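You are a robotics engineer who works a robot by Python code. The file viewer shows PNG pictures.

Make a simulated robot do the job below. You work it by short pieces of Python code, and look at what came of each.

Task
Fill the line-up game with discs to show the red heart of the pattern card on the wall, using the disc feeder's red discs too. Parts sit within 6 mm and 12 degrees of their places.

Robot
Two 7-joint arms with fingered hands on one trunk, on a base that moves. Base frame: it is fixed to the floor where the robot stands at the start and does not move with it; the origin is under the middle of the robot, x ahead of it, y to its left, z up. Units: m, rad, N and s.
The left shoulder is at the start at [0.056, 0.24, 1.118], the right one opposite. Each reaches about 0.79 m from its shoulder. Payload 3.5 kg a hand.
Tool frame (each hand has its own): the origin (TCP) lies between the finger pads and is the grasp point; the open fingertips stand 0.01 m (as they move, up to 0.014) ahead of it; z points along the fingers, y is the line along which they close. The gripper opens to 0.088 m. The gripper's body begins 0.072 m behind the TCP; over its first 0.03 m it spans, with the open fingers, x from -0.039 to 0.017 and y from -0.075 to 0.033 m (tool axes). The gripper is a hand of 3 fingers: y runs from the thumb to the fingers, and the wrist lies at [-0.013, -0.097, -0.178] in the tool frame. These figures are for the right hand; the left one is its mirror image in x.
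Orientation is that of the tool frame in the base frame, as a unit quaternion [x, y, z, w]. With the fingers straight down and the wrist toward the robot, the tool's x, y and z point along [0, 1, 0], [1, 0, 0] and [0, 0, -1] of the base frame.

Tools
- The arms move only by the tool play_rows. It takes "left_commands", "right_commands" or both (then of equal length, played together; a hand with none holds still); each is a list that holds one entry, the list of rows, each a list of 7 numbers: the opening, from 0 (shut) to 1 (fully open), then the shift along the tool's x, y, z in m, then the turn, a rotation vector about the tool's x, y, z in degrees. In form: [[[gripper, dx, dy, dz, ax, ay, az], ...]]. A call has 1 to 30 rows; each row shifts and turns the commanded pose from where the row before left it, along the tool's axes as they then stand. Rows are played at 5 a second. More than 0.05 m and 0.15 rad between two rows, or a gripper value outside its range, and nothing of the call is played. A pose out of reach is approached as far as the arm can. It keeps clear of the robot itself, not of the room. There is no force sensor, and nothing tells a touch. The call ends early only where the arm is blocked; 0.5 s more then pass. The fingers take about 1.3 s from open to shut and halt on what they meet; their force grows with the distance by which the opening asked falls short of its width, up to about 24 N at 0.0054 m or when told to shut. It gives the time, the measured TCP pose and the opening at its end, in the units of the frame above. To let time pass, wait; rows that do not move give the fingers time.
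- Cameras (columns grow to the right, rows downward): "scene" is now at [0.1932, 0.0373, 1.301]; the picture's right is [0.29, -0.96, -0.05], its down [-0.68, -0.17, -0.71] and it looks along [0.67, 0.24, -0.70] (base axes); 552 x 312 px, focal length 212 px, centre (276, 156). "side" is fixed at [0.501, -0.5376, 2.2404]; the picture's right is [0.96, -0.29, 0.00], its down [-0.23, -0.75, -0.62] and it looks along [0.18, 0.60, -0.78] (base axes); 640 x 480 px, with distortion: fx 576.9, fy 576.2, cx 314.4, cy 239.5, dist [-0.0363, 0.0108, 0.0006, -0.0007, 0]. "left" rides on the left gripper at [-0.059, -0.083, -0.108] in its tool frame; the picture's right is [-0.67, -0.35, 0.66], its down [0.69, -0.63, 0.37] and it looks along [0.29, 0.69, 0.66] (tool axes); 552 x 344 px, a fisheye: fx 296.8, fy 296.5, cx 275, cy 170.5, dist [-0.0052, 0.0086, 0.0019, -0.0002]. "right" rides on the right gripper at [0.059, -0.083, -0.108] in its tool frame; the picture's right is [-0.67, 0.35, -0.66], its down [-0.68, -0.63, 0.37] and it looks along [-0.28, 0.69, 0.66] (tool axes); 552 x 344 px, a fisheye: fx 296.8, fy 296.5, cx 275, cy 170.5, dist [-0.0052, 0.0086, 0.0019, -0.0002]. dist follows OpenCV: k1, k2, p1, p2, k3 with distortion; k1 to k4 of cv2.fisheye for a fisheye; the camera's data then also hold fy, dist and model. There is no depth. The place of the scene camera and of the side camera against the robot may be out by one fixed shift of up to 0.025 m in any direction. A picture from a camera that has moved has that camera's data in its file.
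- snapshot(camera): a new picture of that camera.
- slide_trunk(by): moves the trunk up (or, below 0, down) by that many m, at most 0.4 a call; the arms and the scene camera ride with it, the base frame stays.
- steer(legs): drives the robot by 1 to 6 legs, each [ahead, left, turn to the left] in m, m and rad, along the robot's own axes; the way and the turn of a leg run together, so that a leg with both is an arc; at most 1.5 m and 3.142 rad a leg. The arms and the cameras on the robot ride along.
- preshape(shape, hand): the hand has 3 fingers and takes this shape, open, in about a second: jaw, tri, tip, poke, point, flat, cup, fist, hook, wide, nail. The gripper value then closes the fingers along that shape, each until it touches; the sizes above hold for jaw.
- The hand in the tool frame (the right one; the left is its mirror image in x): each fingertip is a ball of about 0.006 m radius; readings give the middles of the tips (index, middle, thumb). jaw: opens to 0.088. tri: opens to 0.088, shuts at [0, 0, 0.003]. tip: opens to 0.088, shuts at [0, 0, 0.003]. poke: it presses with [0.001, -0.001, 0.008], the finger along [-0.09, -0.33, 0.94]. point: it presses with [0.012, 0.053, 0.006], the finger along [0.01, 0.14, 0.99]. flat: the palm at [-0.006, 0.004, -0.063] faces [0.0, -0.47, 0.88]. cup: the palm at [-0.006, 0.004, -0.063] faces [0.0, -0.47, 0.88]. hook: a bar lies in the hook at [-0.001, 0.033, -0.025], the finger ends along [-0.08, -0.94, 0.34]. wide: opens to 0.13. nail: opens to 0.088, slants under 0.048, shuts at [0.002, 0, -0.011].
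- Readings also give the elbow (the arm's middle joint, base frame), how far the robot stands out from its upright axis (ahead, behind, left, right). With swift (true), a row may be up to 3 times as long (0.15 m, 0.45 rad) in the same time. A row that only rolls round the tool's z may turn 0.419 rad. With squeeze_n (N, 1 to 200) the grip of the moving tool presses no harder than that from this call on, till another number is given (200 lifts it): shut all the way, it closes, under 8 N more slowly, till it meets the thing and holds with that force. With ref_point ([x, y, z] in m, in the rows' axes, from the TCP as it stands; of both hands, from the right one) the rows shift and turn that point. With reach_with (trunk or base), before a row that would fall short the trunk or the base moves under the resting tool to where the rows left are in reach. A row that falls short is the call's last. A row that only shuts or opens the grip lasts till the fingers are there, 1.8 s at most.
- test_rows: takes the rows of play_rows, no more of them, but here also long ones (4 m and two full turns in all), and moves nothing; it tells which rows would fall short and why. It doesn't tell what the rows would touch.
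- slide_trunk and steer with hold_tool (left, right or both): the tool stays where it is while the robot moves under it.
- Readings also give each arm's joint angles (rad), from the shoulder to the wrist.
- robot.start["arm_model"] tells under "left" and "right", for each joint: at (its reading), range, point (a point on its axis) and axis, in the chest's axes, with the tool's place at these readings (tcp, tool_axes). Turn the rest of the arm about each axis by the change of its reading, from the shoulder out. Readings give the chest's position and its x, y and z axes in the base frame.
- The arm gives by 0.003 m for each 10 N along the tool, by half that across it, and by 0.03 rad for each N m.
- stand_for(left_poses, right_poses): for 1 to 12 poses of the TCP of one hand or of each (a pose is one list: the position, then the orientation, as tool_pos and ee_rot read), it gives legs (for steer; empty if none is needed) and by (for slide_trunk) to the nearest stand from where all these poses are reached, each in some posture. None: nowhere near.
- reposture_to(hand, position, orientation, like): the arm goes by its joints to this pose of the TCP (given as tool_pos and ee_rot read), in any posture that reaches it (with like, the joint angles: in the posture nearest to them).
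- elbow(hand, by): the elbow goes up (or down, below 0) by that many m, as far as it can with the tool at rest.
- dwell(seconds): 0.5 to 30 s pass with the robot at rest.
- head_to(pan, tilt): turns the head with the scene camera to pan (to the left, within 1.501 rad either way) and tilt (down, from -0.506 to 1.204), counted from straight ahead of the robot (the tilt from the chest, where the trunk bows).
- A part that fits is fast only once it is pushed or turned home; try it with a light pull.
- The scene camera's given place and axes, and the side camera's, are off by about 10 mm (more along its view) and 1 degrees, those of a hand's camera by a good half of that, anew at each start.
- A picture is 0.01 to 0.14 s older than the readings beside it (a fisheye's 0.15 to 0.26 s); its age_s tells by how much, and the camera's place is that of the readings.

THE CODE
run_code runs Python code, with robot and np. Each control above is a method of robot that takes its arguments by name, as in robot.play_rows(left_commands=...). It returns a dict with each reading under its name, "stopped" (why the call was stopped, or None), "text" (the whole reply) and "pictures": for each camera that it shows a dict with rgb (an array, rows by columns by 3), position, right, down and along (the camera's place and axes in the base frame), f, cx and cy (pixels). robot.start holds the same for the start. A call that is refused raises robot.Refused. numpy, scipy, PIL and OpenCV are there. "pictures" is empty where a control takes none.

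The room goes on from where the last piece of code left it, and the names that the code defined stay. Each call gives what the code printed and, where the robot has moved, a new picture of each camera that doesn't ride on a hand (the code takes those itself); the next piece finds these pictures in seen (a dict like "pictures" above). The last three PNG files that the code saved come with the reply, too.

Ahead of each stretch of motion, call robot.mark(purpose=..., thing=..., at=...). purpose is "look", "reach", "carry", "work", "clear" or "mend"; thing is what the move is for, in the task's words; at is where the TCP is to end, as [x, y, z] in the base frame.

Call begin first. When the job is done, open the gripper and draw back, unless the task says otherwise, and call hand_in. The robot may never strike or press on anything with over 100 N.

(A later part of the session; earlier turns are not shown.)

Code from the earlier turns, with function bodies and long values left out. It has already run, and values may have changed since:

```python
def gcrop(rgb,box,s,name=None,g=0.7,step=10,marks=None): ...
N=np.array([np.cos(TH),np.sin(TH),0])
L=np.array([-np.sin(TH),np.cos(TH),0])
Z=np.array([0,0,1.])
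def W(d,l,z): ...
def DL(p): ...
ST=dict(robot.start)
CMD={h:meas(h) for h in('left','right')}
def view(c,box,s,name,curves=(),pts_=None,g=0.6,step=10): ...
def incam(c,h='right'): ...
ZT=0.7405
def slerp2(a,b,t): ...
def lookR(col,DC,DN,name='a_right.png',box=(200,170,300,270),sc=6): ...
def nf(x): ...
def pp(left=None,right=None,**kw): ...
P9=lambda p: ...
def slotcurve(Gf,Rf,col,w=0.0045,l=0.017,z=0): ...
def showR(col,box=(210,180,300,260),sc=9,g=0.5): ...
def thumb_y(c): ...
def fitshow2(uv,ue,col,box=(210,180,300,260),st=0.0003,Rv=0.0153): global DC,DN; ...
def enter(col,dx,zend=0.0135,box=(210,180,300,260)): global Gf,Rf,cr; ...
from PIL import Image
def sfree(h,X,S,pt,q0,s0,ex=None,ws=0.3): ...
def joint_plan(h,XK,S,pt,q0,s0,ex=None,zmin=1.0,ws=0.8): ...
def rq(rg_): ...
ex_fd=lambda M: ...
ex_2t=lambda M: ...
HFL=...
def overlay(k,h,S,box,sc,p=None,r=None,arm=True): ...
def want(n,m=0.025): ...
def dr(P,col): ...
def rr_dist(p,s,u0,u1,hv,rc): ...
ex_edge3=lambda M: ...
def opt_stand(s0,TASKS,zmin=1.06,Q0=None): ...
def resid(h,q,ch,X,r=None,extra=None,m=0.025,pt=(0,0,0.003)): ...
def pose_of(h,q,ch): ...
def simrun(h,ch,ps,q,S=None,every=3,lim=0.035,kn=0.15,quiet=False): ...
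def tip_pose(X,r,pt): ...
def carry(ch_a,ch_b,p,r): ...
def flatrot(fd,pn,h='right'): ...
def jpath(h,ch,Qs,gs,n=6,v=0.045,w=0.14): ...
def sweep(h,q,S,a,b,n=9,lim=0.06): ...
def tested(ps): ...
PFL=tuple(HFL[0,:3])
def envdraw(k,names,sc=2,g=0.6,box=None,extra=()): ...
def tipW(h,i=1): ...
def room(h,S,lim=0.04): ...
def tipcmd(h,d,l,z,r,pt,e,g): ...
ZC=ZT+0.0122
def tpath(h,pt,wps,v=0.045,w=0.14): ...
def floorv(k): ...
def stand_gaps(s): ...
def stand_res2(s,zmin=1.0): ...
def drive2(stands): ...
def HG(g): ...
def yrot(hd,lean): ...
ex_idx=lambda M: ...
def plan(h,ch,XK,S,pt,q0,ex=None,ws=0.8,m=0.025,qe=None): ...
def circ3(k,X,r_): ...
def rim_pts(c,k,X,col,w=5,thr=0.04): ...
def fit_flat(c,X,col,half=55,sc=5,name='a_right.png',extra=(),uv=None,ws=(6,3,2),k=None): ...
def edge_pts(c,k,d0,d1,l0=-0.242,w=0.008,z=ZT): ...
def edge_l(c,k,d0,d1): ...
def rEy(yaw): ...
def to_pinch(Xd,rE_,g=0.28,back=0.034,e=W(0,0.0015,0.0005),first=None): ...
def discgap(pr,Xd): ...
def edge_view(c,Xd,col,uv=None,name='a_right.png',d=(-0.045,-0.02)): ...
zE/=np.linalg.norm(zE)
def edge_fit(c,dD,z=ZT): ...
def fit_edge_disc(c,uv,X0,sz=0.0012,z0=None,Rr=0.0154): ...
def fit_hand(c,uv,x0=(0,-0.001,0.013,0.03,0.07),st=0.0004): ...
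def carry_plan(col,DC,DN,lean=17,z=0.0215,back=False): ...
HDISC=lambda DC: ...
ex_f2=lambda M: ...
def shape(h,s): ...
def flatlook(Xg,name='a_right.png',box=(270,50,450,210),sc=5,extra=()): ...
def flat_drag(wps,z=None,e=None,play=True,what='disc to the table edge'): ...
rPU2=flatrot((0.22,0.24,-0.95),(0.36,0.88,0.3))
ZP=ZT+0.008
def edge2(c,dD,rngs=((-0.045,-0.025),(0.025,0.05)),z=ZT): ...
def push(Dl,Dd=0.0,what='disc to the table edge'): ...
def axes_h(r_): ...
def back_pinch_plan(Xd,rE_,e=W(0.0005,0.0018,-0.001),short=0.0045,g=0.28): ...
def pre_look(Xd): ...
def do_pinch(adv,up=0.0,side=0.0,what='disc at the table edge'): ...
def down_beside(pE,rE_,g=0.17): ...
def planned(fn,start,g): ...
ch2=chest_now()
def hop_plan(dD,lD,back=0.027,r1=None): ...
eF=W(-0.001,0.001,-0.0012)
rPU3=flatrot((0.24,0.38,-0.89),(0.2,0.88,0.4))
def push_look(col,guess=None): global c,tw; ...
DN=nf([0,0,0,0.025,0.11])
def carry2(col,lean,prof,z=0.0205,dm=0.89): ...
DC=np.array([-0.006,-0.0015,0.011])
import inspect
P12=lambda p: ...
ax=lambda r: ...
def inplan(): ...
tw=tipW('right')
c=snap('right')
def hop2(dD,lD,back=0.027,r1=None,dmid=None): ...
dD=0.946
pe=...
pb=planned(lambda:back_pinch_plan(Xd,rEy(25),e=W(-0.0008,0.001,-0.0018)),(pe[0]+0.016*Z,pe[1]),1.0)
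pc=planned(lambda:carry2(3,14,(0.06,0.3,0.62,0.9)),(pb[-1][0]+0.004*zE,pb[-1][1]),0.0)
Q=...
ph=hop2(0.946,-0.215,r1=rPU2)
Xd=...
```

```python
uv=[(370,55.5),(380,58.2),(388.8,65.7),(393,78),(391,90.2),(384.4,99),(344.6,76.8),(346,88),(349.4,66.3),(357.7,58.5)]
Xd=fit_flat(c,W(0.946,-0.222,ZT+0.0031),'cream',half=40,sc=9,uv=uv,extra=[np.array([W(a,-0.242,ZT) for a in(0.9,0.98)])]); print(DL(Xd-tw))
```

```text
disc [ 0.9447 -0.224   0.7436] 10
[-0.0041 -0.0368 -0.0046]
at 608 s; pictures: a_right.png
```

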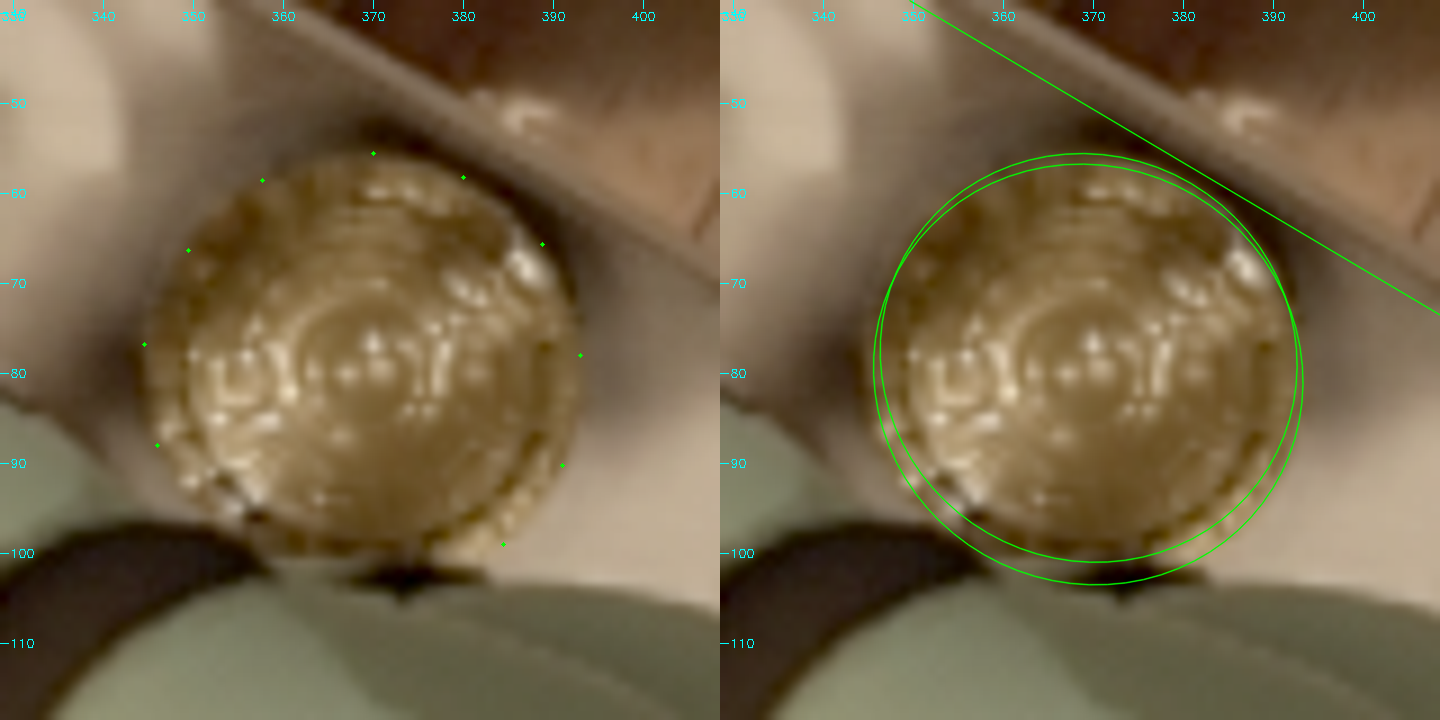

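```python
push(0.027,-0.0038,what='cream disc to the table edge'); Xd=push_look('cream'); room('right',HFL)
```

```text
right n 7 t 609.6 dlz [ 0.9561 -0.1844  0.8315] err mm [-0.6  1.4 -2.7] deg [-0.11  0.15  0.04] open 0.0 j [ 0.49  1.34 -0.56  1.2   2.18 -0.74  2.39]
tip [ 0.9431 -0.2134  0.7466] [-0.0089  0.0887 -0.0162]
edge steps [[np.float64(-238.9), np.float64(-247.6)], [np.float64(-242.8), np.float64(-247.8)]]
disc [ 0.9431 -0.2359  0.7436] 0
q [ 0.49  1.34 -0.56  1.2   2.18 -0.74  2.39] z [ 0.42  0.89 -0.17] y [ 0.02 -0.2  -0.98] {'table': (36, 4), 'footR': (37, 2), 'panel': (14, 7)} elbow [ 0.62  -0.444  1.05 ]
at 610 s; pictures: scene, side, a_right.png
```

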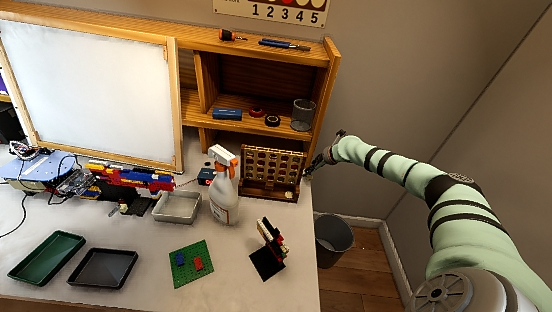

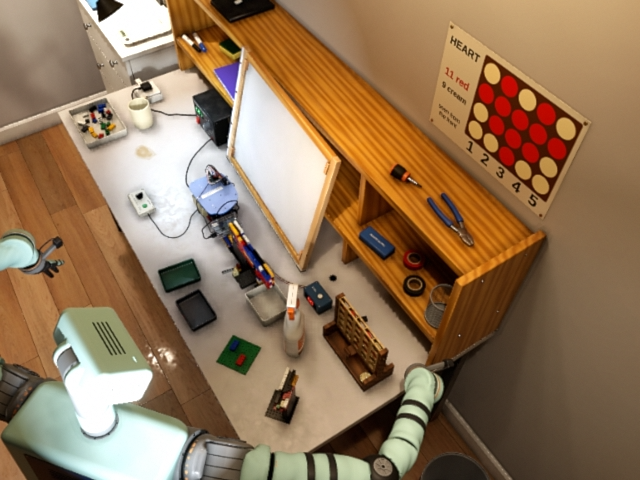

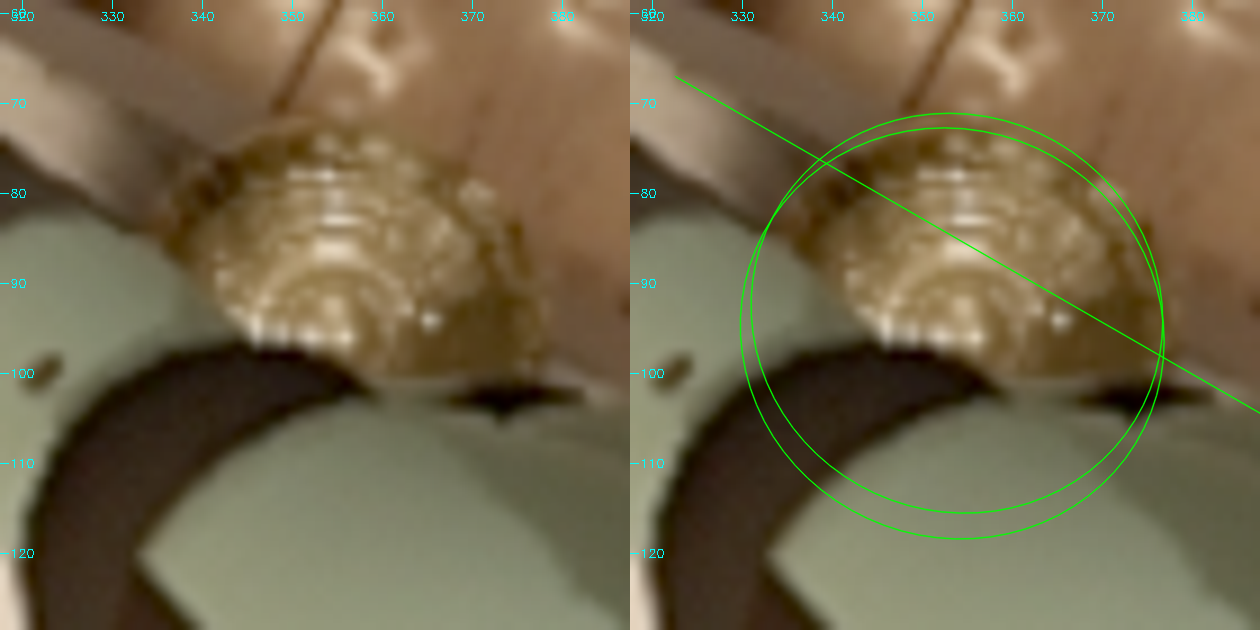

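```python
p0,r0=CMD['right']; pp(right=[(p0-0.0023*L,r0,1.0)]*3); Xd=push_look('cream')
```

```text
right n 3 t 610.3 dlz [ 0.9557 -0.1877  0.8314] err mm [-1.   0.4 -2.8] deg [-0.09 -0.08 -0.06] open 0.0 j [ 0.49  1.34 -0.55  1.2   2.18 -0.74  2.39]
tip [ 0.943  -0.2168  0.7465] [-0.0089  0.0887 -0.0162]
edge steps [[np.float64(-242.5), np.float64(-249.5)], [np.float64(-244.1), np.float64(-249.4)]]
disc [ 0.943  -0.2393  0.7436] 0
at 610 s; pictures: scene, side, a_right.png
```

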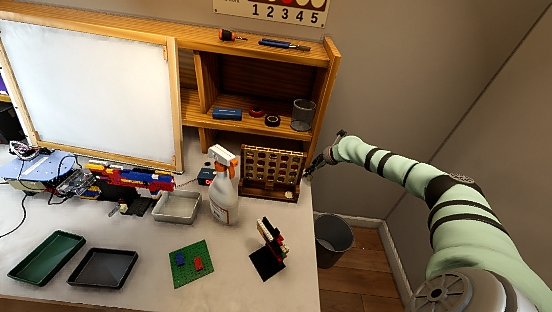

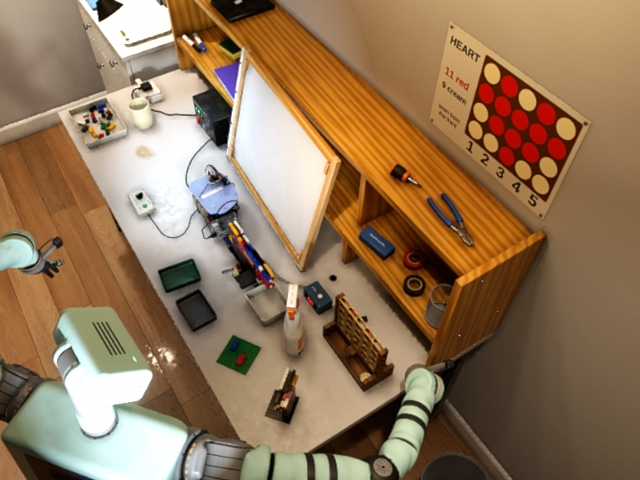

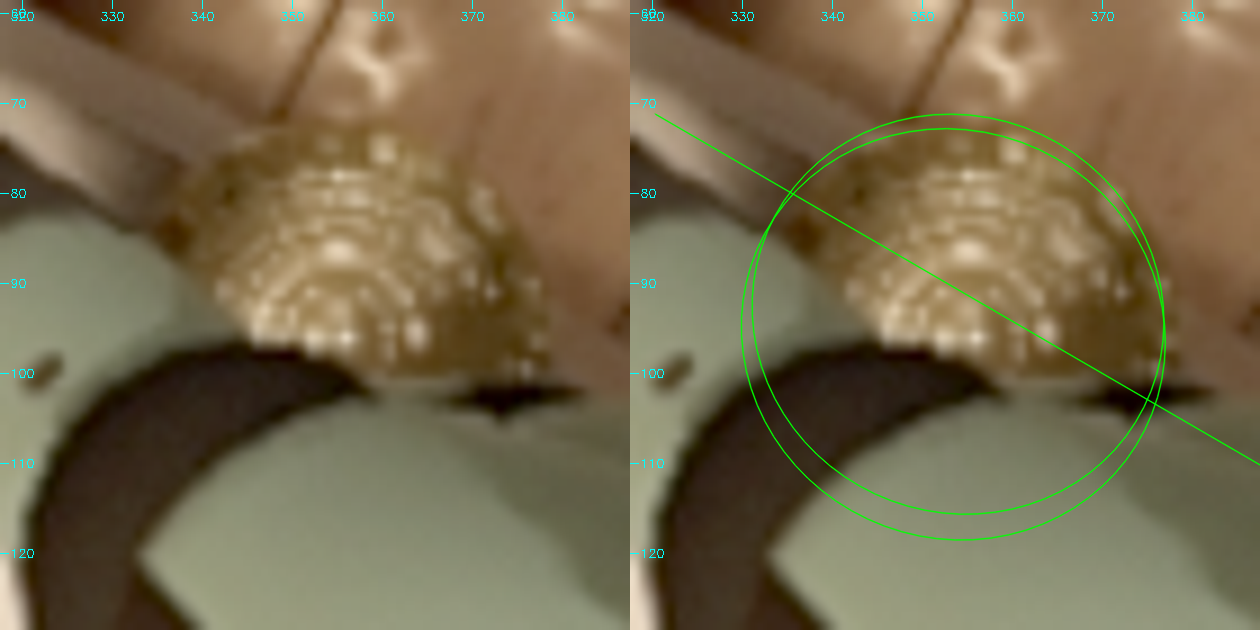

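```python
Xd=W(0.9425,-0.2382,ZT+0.0031); p0,r0=CMD['right']
robot.mark(purpose='reach',thing='cream disc at the table edge',at=[float(a) for a in Xd])
pp(right=[(p0+0.004*L+0.003*Z,r0,1.0),(p0+0.004*L+0.018*Z-0.009*N,r0,1.0)]); shape('right','tip')
pb=back_pinch_plan(Xd,rEy(25),e=W(-0.0008,0.001,-0.0018)); simrun('right',ch2,pb,ST['right_joint angles'],HG(0.6),kn=0.04,quiet=True); print(discgap(pb,Xd))
if tested({'right':pb}): pp(right=pb); c=pre_look(Xd)
```

```text
right n 2 t 611.3 dlz [ 0.9482 -0.182   0.8514] err mm [ 0.5  2.2 -0.8] deg [-0.1   0.08 -0.04] open 0.0 j [ 0.47  1.41 -0.56  1.3   2.16 -0.71  2.46]
tip None 612.2 [[0.0, 0.0473, 0.003], [-0.0076, -0.0027, -0.0331], [0.0099, -0.0418, 0.0035]] [ 0.5  2.4 -1. ]
least room {}
[(47, 54), (47, 55), (33, 43), (21, 30), (17, 24), (10, 16), (5, 3), (5, 3), (5, 3), (5, 3)]
right n 10 t 614.5 dlz [ 0.9381 -0.255   0.7457] err mm [-0.5  0.2 -0.9] deg [-0.07 -0.07  0.18] open 0.025 j [ 0.34  1.07 -0.26  0.82  2.46 -0.98  1.93]
tips [[0.0, 0.0182, 0.003], [0.0007, -0.0189, 0.0034]] expected in tool [-3.   1.1 17.2]
at 615 s; pictures: scene, side, a_right.png
```

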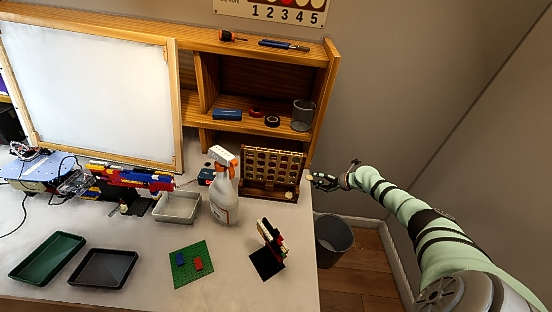

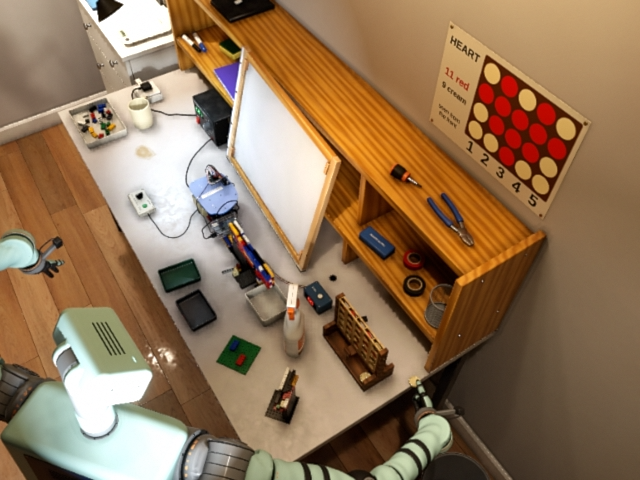

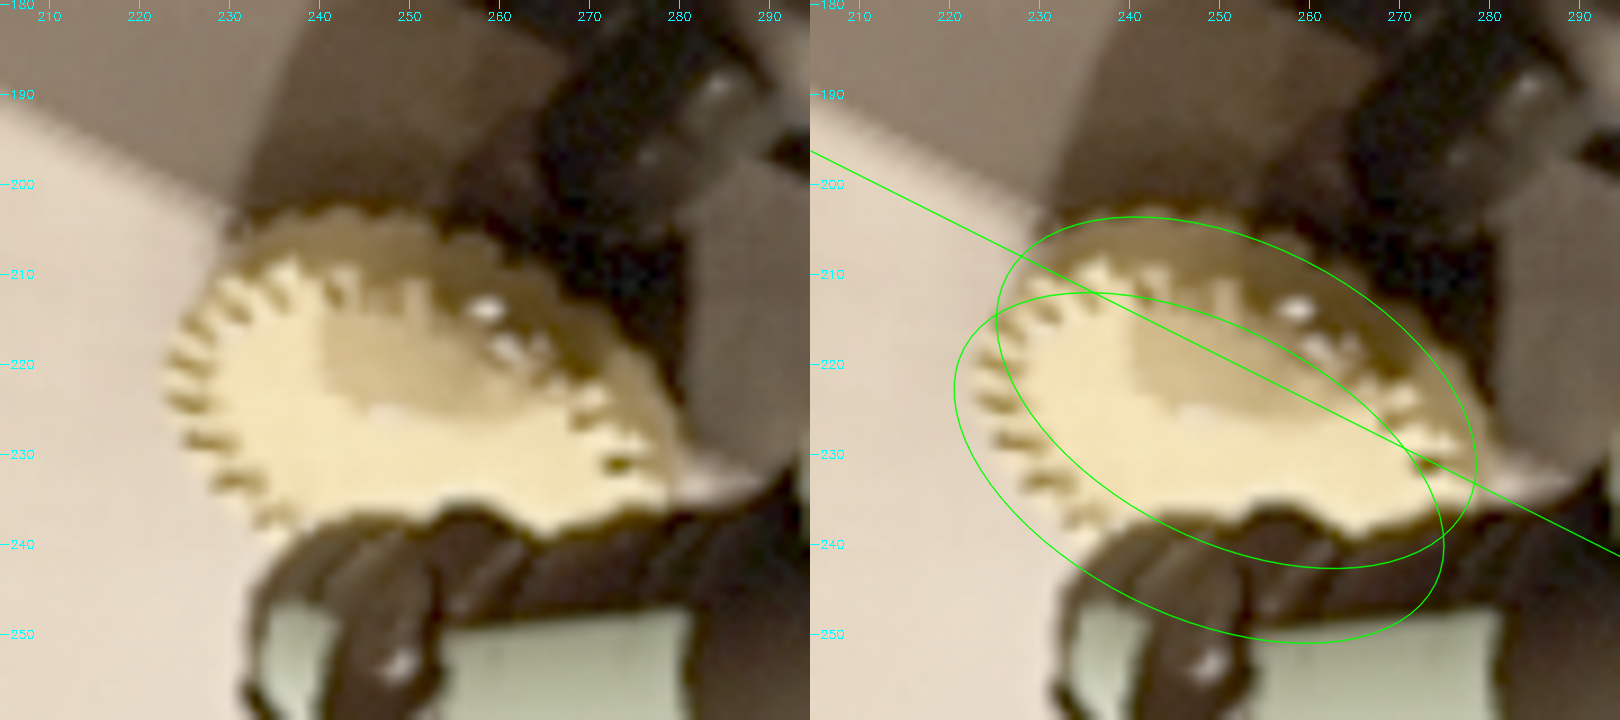

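```python
c=do_pinch(0.004,what='cream disc at the table edge')
```

```text
right n 3 t 616.4 dlz [ 0.9392 -0.2519  0.7453] err mm [-1.1 -0.3 -1.3] deg [-0.   -0.15  0.27] open 0.004 j [ 0.34  1.07 -0.26  0.83  2.46 -0.97  1.94]
[[0.001, 0.0071, 0.0026], [0.0, -0.0079, 0.0024]] -0.00848537173476222
at 616 s; pictures: scene, side, a_right.png
```

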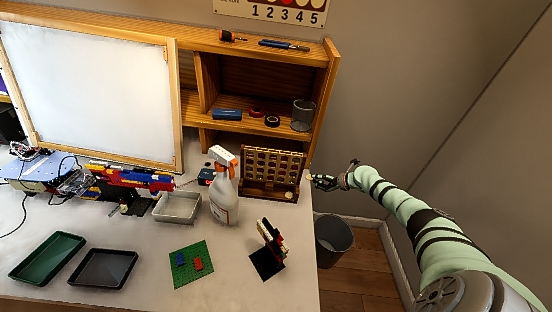

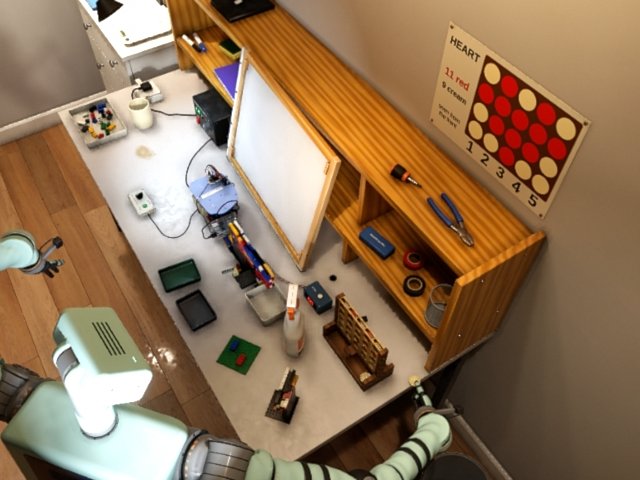

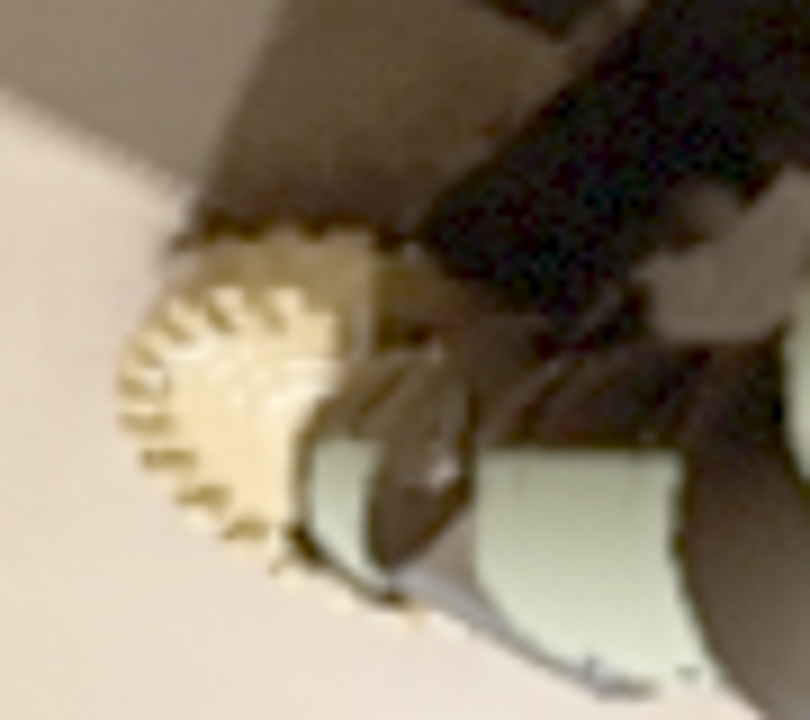

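```python
DC,DN=fit_hand(c,P9([(116,400),(126,350),(165,272),(210,238),(300,222),(370,232),(138,465),(188,512),(235,547),(290,577),(410,622)]))
col=3; pc=carry2(col,14,(0.06,0.3,0.62,0.9)); Q=simrun('right',ch2,pc,ST['right_joint angles'],HDISC(DC),kn=0.04,every=4)
```

```text
[-2.  -1.  12.3] [0.084 0.996 0.014] [-0.1  0.   0.1 -0.1  0.1 -0.   0.4 -0.1 -0.1 -0.2  0.2 -0. ] normal [ 0.05 -0.07 -1.  ]
0 tcp [ 0.94  -0.254  0.752] q [ 0.33  1.07 -0.25  0.84  2.43 -0.97  1.95] elbow [ 0.59 -0.44  0.97] 
4 tcp [ 0.93  -0.241  0.875] q [ 0.24  1.42 -0.23  1.26  2.25 -0.97  2.08] elbow [ 0.6  -0.48  1.07] 
8 tcp [ 0.909 -0.231  0.96 ] q [ 0.25  1.66 -0.18  1.47  2.11 -1.09  2.  ] elbow [ 0.6  -0.49  1.14] 
12 tcp [ 0.882 -0.188  0.983] q [ 0.47  1.67 -0.28  1.7   1.78 -1.28  1.99] elbow [ 0.61 -0.48  1.15] 
16 tcp [ 0.857 -0.086  0.97 ] q [ 0.89  1.35 -0.55  1.82  1.41 -1.69  2.01] elbow [ 0.66 -0.4   1.1 ] 
19 tcp [ 0.857 -0.086  0.958] q [ 0.87  1.34 -0.56  1.82  1.38 -1.67  2.01] elbow [ 0.66 -0.4   1.09] 
least room {'panel': (33, 0, 0), 'table': (34, 3, 1), 'grid': (0, 0, 17)}
at 616 s; pictures: a_right.png
```

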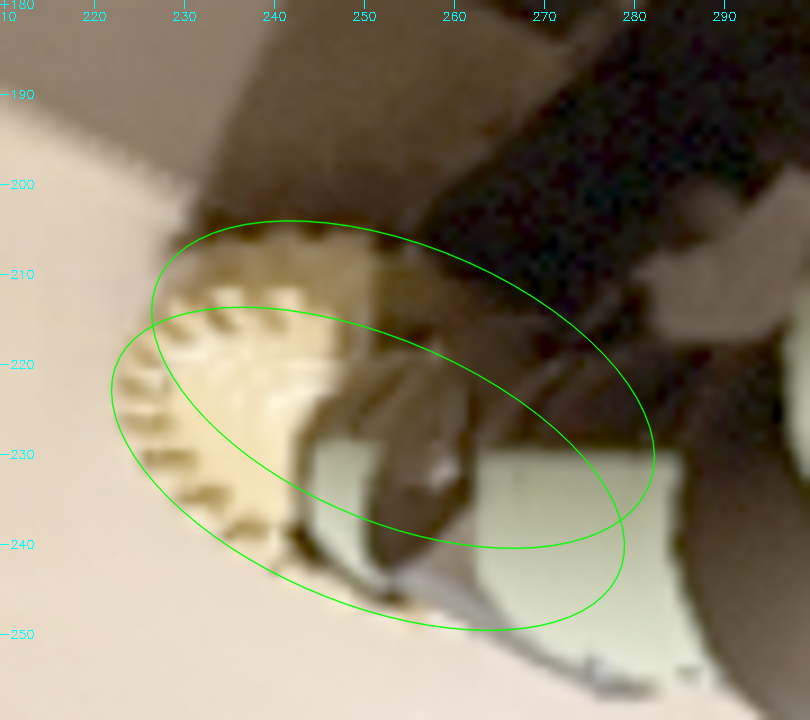

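```python
DC=np.array([-0.002,-0.0015,0.0122]); DN=nf([0,0,0,0.04,0.08])
pc=carry2(col,14,(0.06,0.3,0.62,0.9)); pc+=pc[-1:]; Q=simrun('right',ch2,pc,ST['right_joint angles'],HDISC(DC),kn=0.04,quiet=True)
if tested({'right':pc}):
    robot.mark(purpose='carry',thing='cream disc to column 3',at=[float(a) for a in pc[-1][0]]); pp(right=pc)
    cr,Gf,Rf,p=lookR(col,DC,DN,name=None); print(cr['tips'][[0,2]].tolist(),thumb_y(cr)); showR(col)
```

```text
least room {'panel': (33, 0, 0), 'table': (34, 3, 1), 'grid': (0, 0, 20)}
right n 22 t 620.9 dlz [ 0.8562 -0.0842  0.9539] err mm [-0.4  1.3 -3.7] deg [-0.18  0.04 -0.09] open 0.0022 j [ 0.83  1.37 -0.55  1.89  1.29 -1.62  2.01]
game fit: off mm [ 0.   1.4 -2.5] rot deg [ 0.04  0.01 -0.13] n 289 rms 0.32
disc vs mouth mm [-0.4 -1.5 20.5] yaw,tilt deg [0.2 0.2]
[[0.0006, 0.0075, 0.0041], [-0.0001, -0.0087, 0.0032]] -0.008262028786840306
tips in game [[8.0, -1.4, 29.6], [-8.3, -1.4, 29.2]]
at 621 s; pictures: scene, side, a_right.png
```

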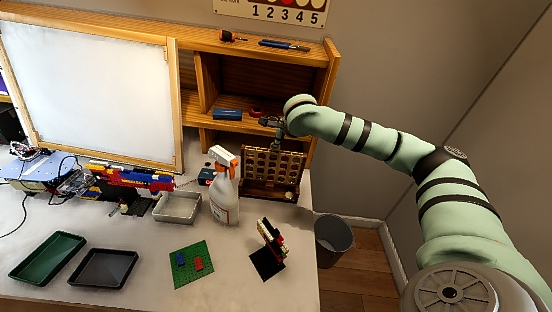

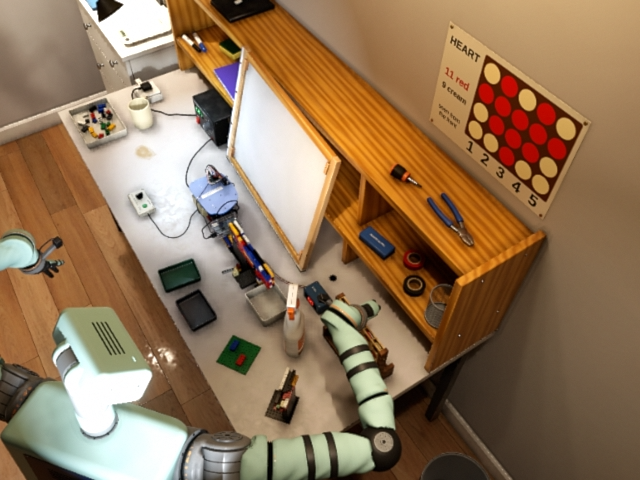

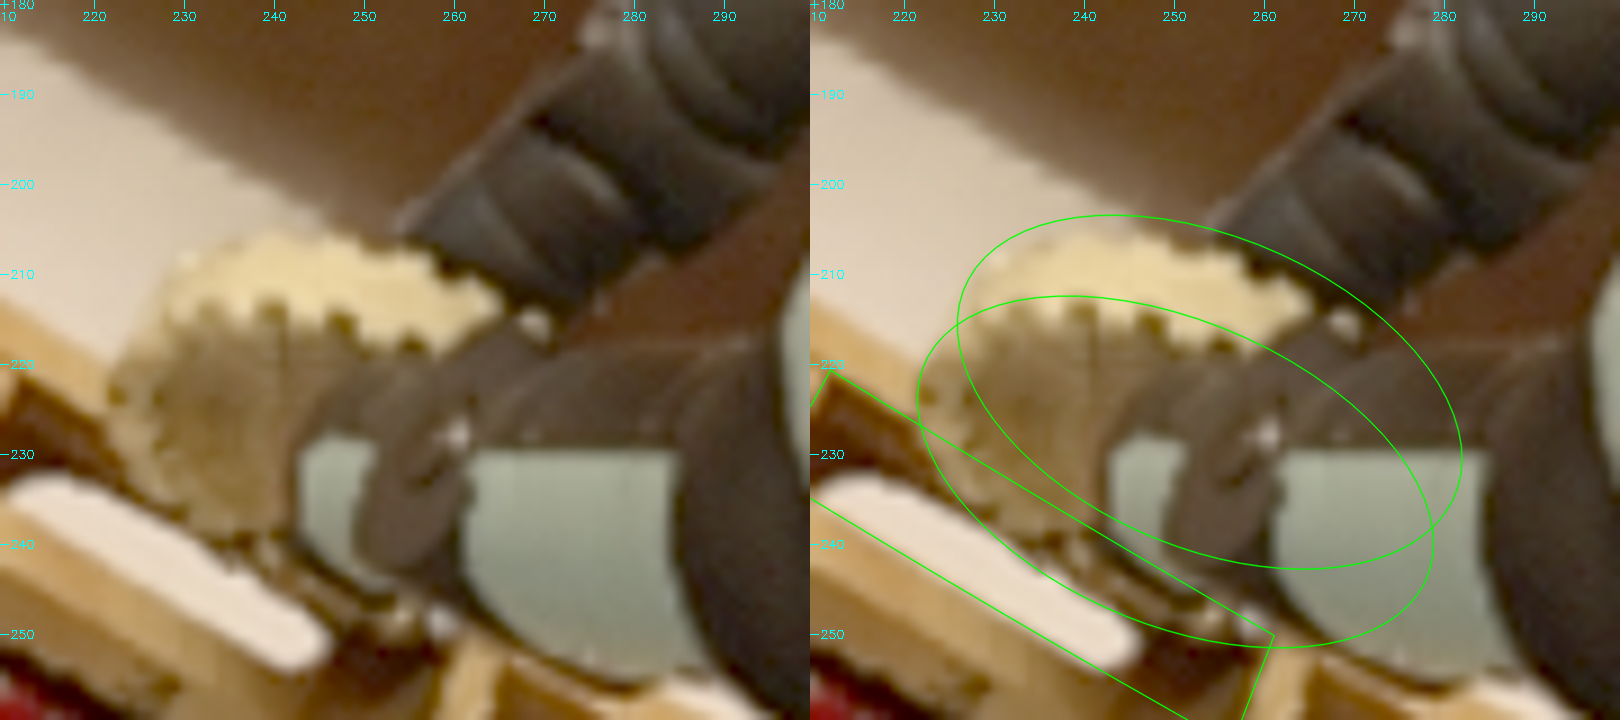

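```python
fitshow2(P9([(106,400),(112,365),(150,305),(182,258),(230,240),(280,233),(340,237),(415,255),(485,282),(545,318),(116,450),(145,497),(190,535),(240,570),(320,612),(400,635)]),P9([(165,318),(240,312),(310,318),(375,332),(435,350)]),col)
Image.fromarray(gcrop(cr['rgb'],(210,195,290,265),12,None,g=0.6,step=5)).save('b.png')
```

```text
thumb y -8.3 mid -1.0
0.0156 [-2.6 -1.1 13.5] [0.071 0.997 0.038] 3.2 [ 0.   0.4 -0.4  0.  -0.3 -0.3 -0.3 -0.2 -0.   0.   0.1  0.3 -0.2 -0.3  0.  -0.1  0.5  0.2  0.2  0.3  0.6  0.1]
disc vs mouth mm [ 0.1 -1.8 19.2] yaw,tilt deg [1.3 3. ]
lowest points [array([ 4. , -2.1,  3.8]), array([-2.2, -2.2,  3.4])]
0.0153 [-2.3 -1.3 13.3] [0.068 0.996 0.05 ] 3.3 [ 0.1  0.5 -0.3  0.  -0.3 -0.3 -0.3 -0.3  0.   0.2  0.1  0.2 -0.3 -0.3  0.   0.1  0.5  0.1  0.2  0.3  0.6  0. ]
disc vs mouth mm [-0.1 -1.5 19.4] yaw,tilt deg [1.3 2.3]
lowest points [array([ 3.6, -1.8,  3.9]), array([-2.6, -1.9,  3.7])]
tips in game [[8.0, -1.4, 29.6], [-8.3, -1.4, 29.2]]
at 621 s; pictures: a_right.png, b.png
```

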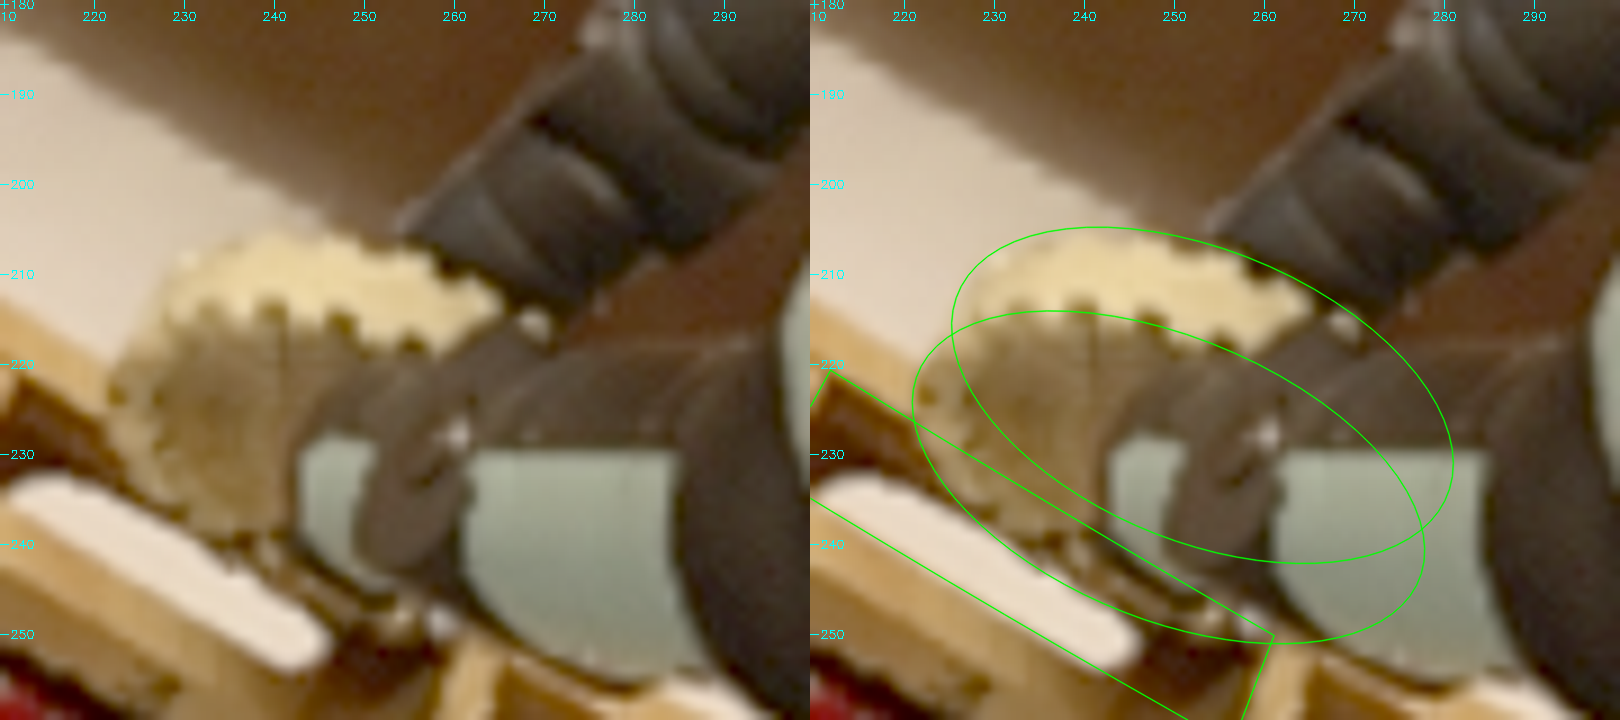

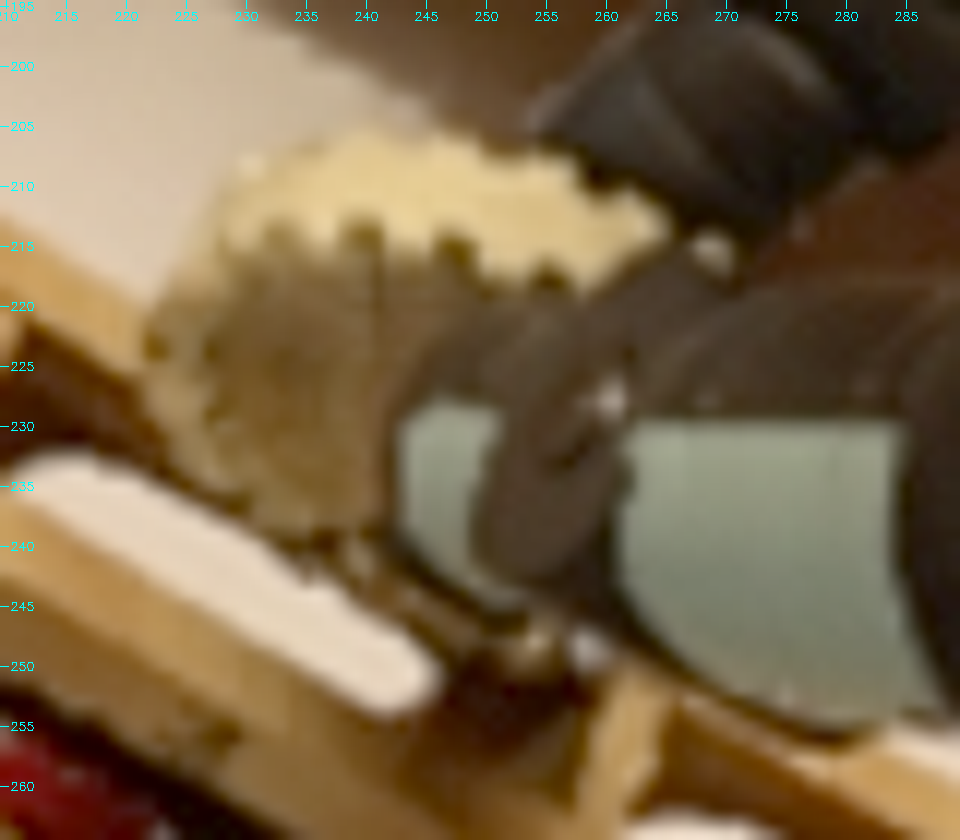

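```python
p=enter(col,-0.0007,zend=0.0158)
```

```text
disc vs mouth mm [-0.1 -1.5 19.4] yaw,tilt deg [1.3 2.3]
right n 5 t 622.0 dlz [ 0.8551 -0.083   0.9525] err mm [-0.8  1.5 -1.5] deg [-0.18  0.04 -0.09] open 0.0022 j [ 0.83  1.36 -0.55  1.89  1.28 -1.62  2.02]
game fit: off mm [ 0.3  0.3 -1. ] rot deg [ 0.03  0.   -0.08] n 265 rms 0.33
disc vs mouth mm [-1.5  0.8 16.5] yaw,tilt deg [1.3 2.3]
[[0.0006, 0.0075, 0.0041], [-0.0001, -0.0087, 0.0032]] -0.008268824306472912
at 622 s; pictures: scene, side, a_right.png
```

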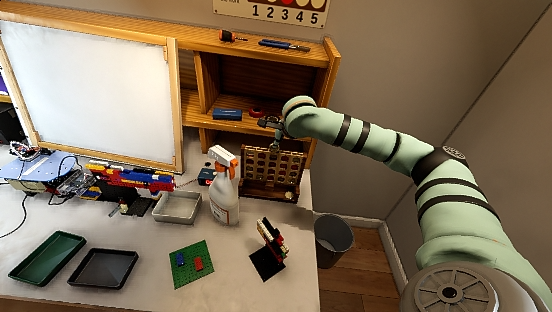

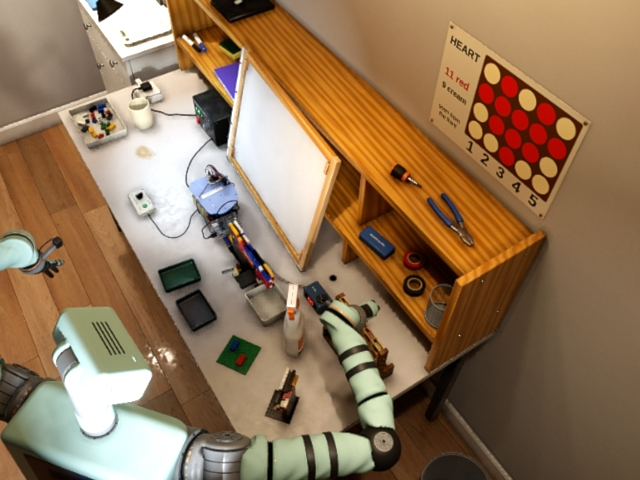

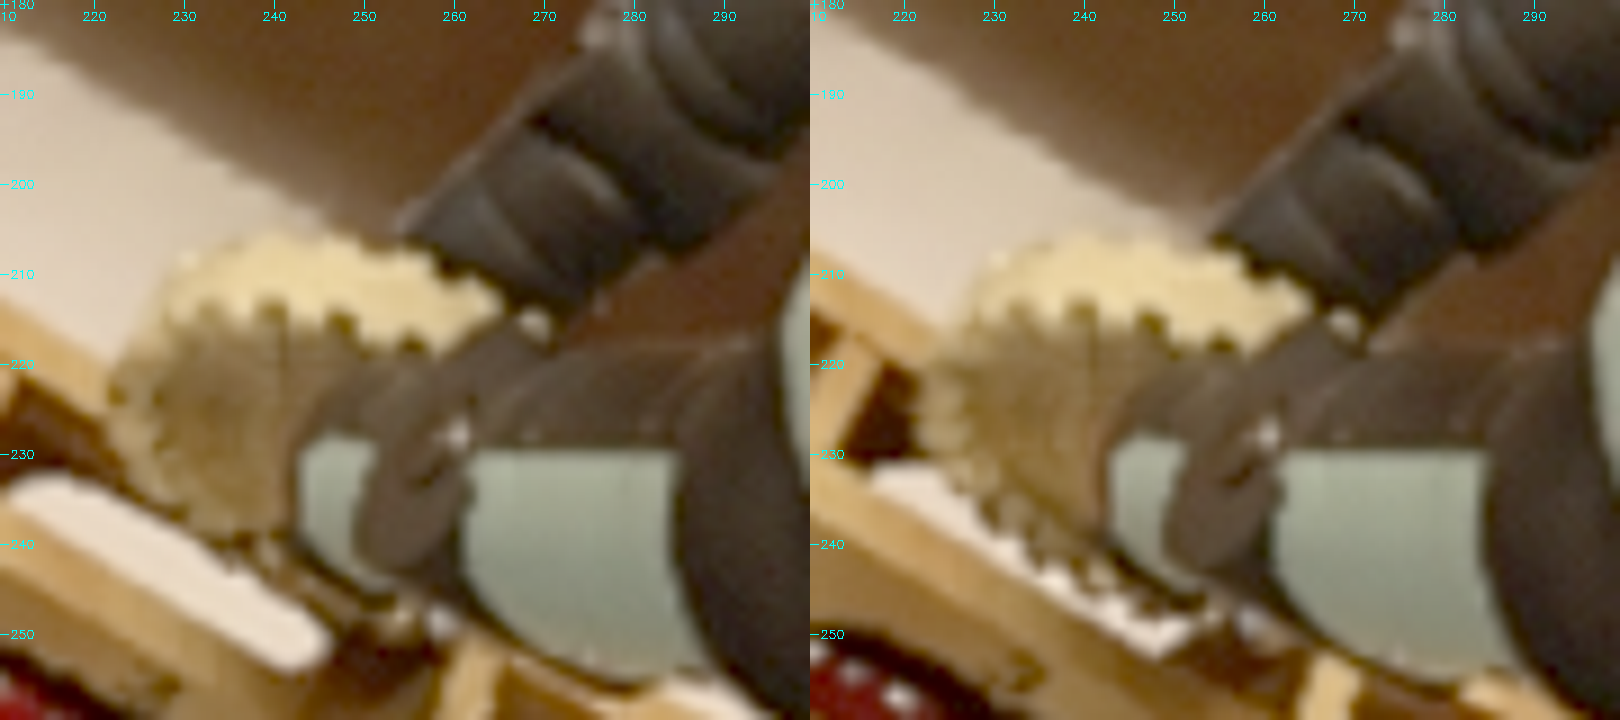

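```python
p=enter(col,0.0009,zend=0.012)
```

```text
disc vs mouth mm [-1.5  0.8 16.5] yaw,tilt deg [1.3 2.3]
right n 5 t 623.1 dlz [ 0.8555 -0.0834  0.9491] err mm [-1.3  1.6 -0.4] deg [-0.18  0.04 -0.09] open 0.0035 j [ 0.82  1.36 -0.55  1.88  1.27 -1.61  2.01]
game fit: off mm [-0.8  0.5 -0.6] rot deg [ 0.03 -0.   -0.09] n 267 rms 0.34
disc vs mouth mm [ 0.   0.2 12.7] yaw,tilt deg [1.3 2.3]
[[0.0006, 0.0075, 0.0041], [-0.0001, -0.0086, 0.0014]] -0.008972898019075573
at 623 s; pictures: scene, side, a_right.png
```

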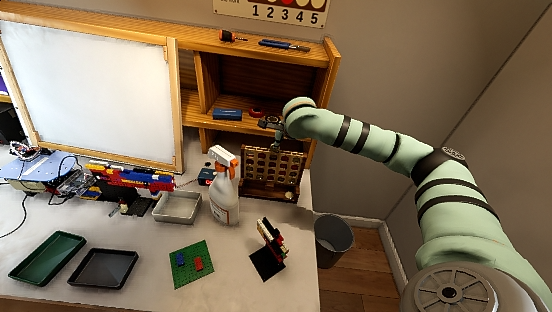

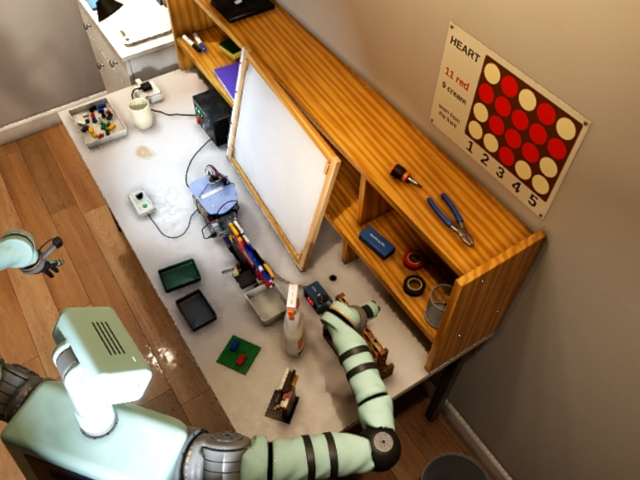

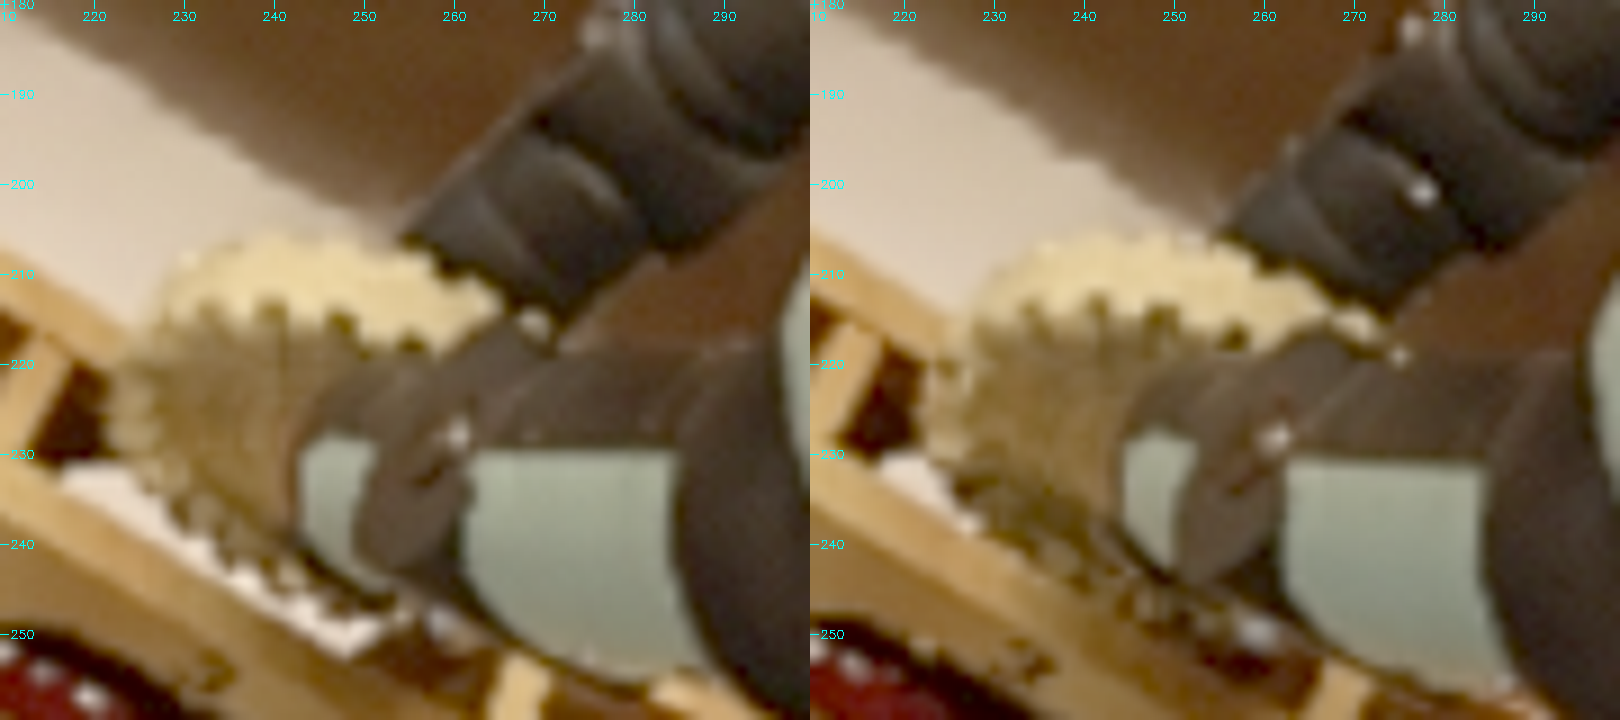

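```python
tc=incam(cr); Tm=lambda P:cr['tr'].inv().apply(P-cr['tp']); box=(210,215,275,265)
Image.fromarray(np.hstack([gcrop(cr['rgb'],box,13,None,g=0.55,step=5),view(tc,box,13,None,curves=[Tm(slotcurve(Gf,Rf,col))],g=0.55)])).save('a_right.png')
Image.fromarray(gcrop(cr['rgb'],(100,140,330,320),5,None,g=0.6)).save('b.png')
```

```text
at 623 s; pictures: a_right.png, b.png
```

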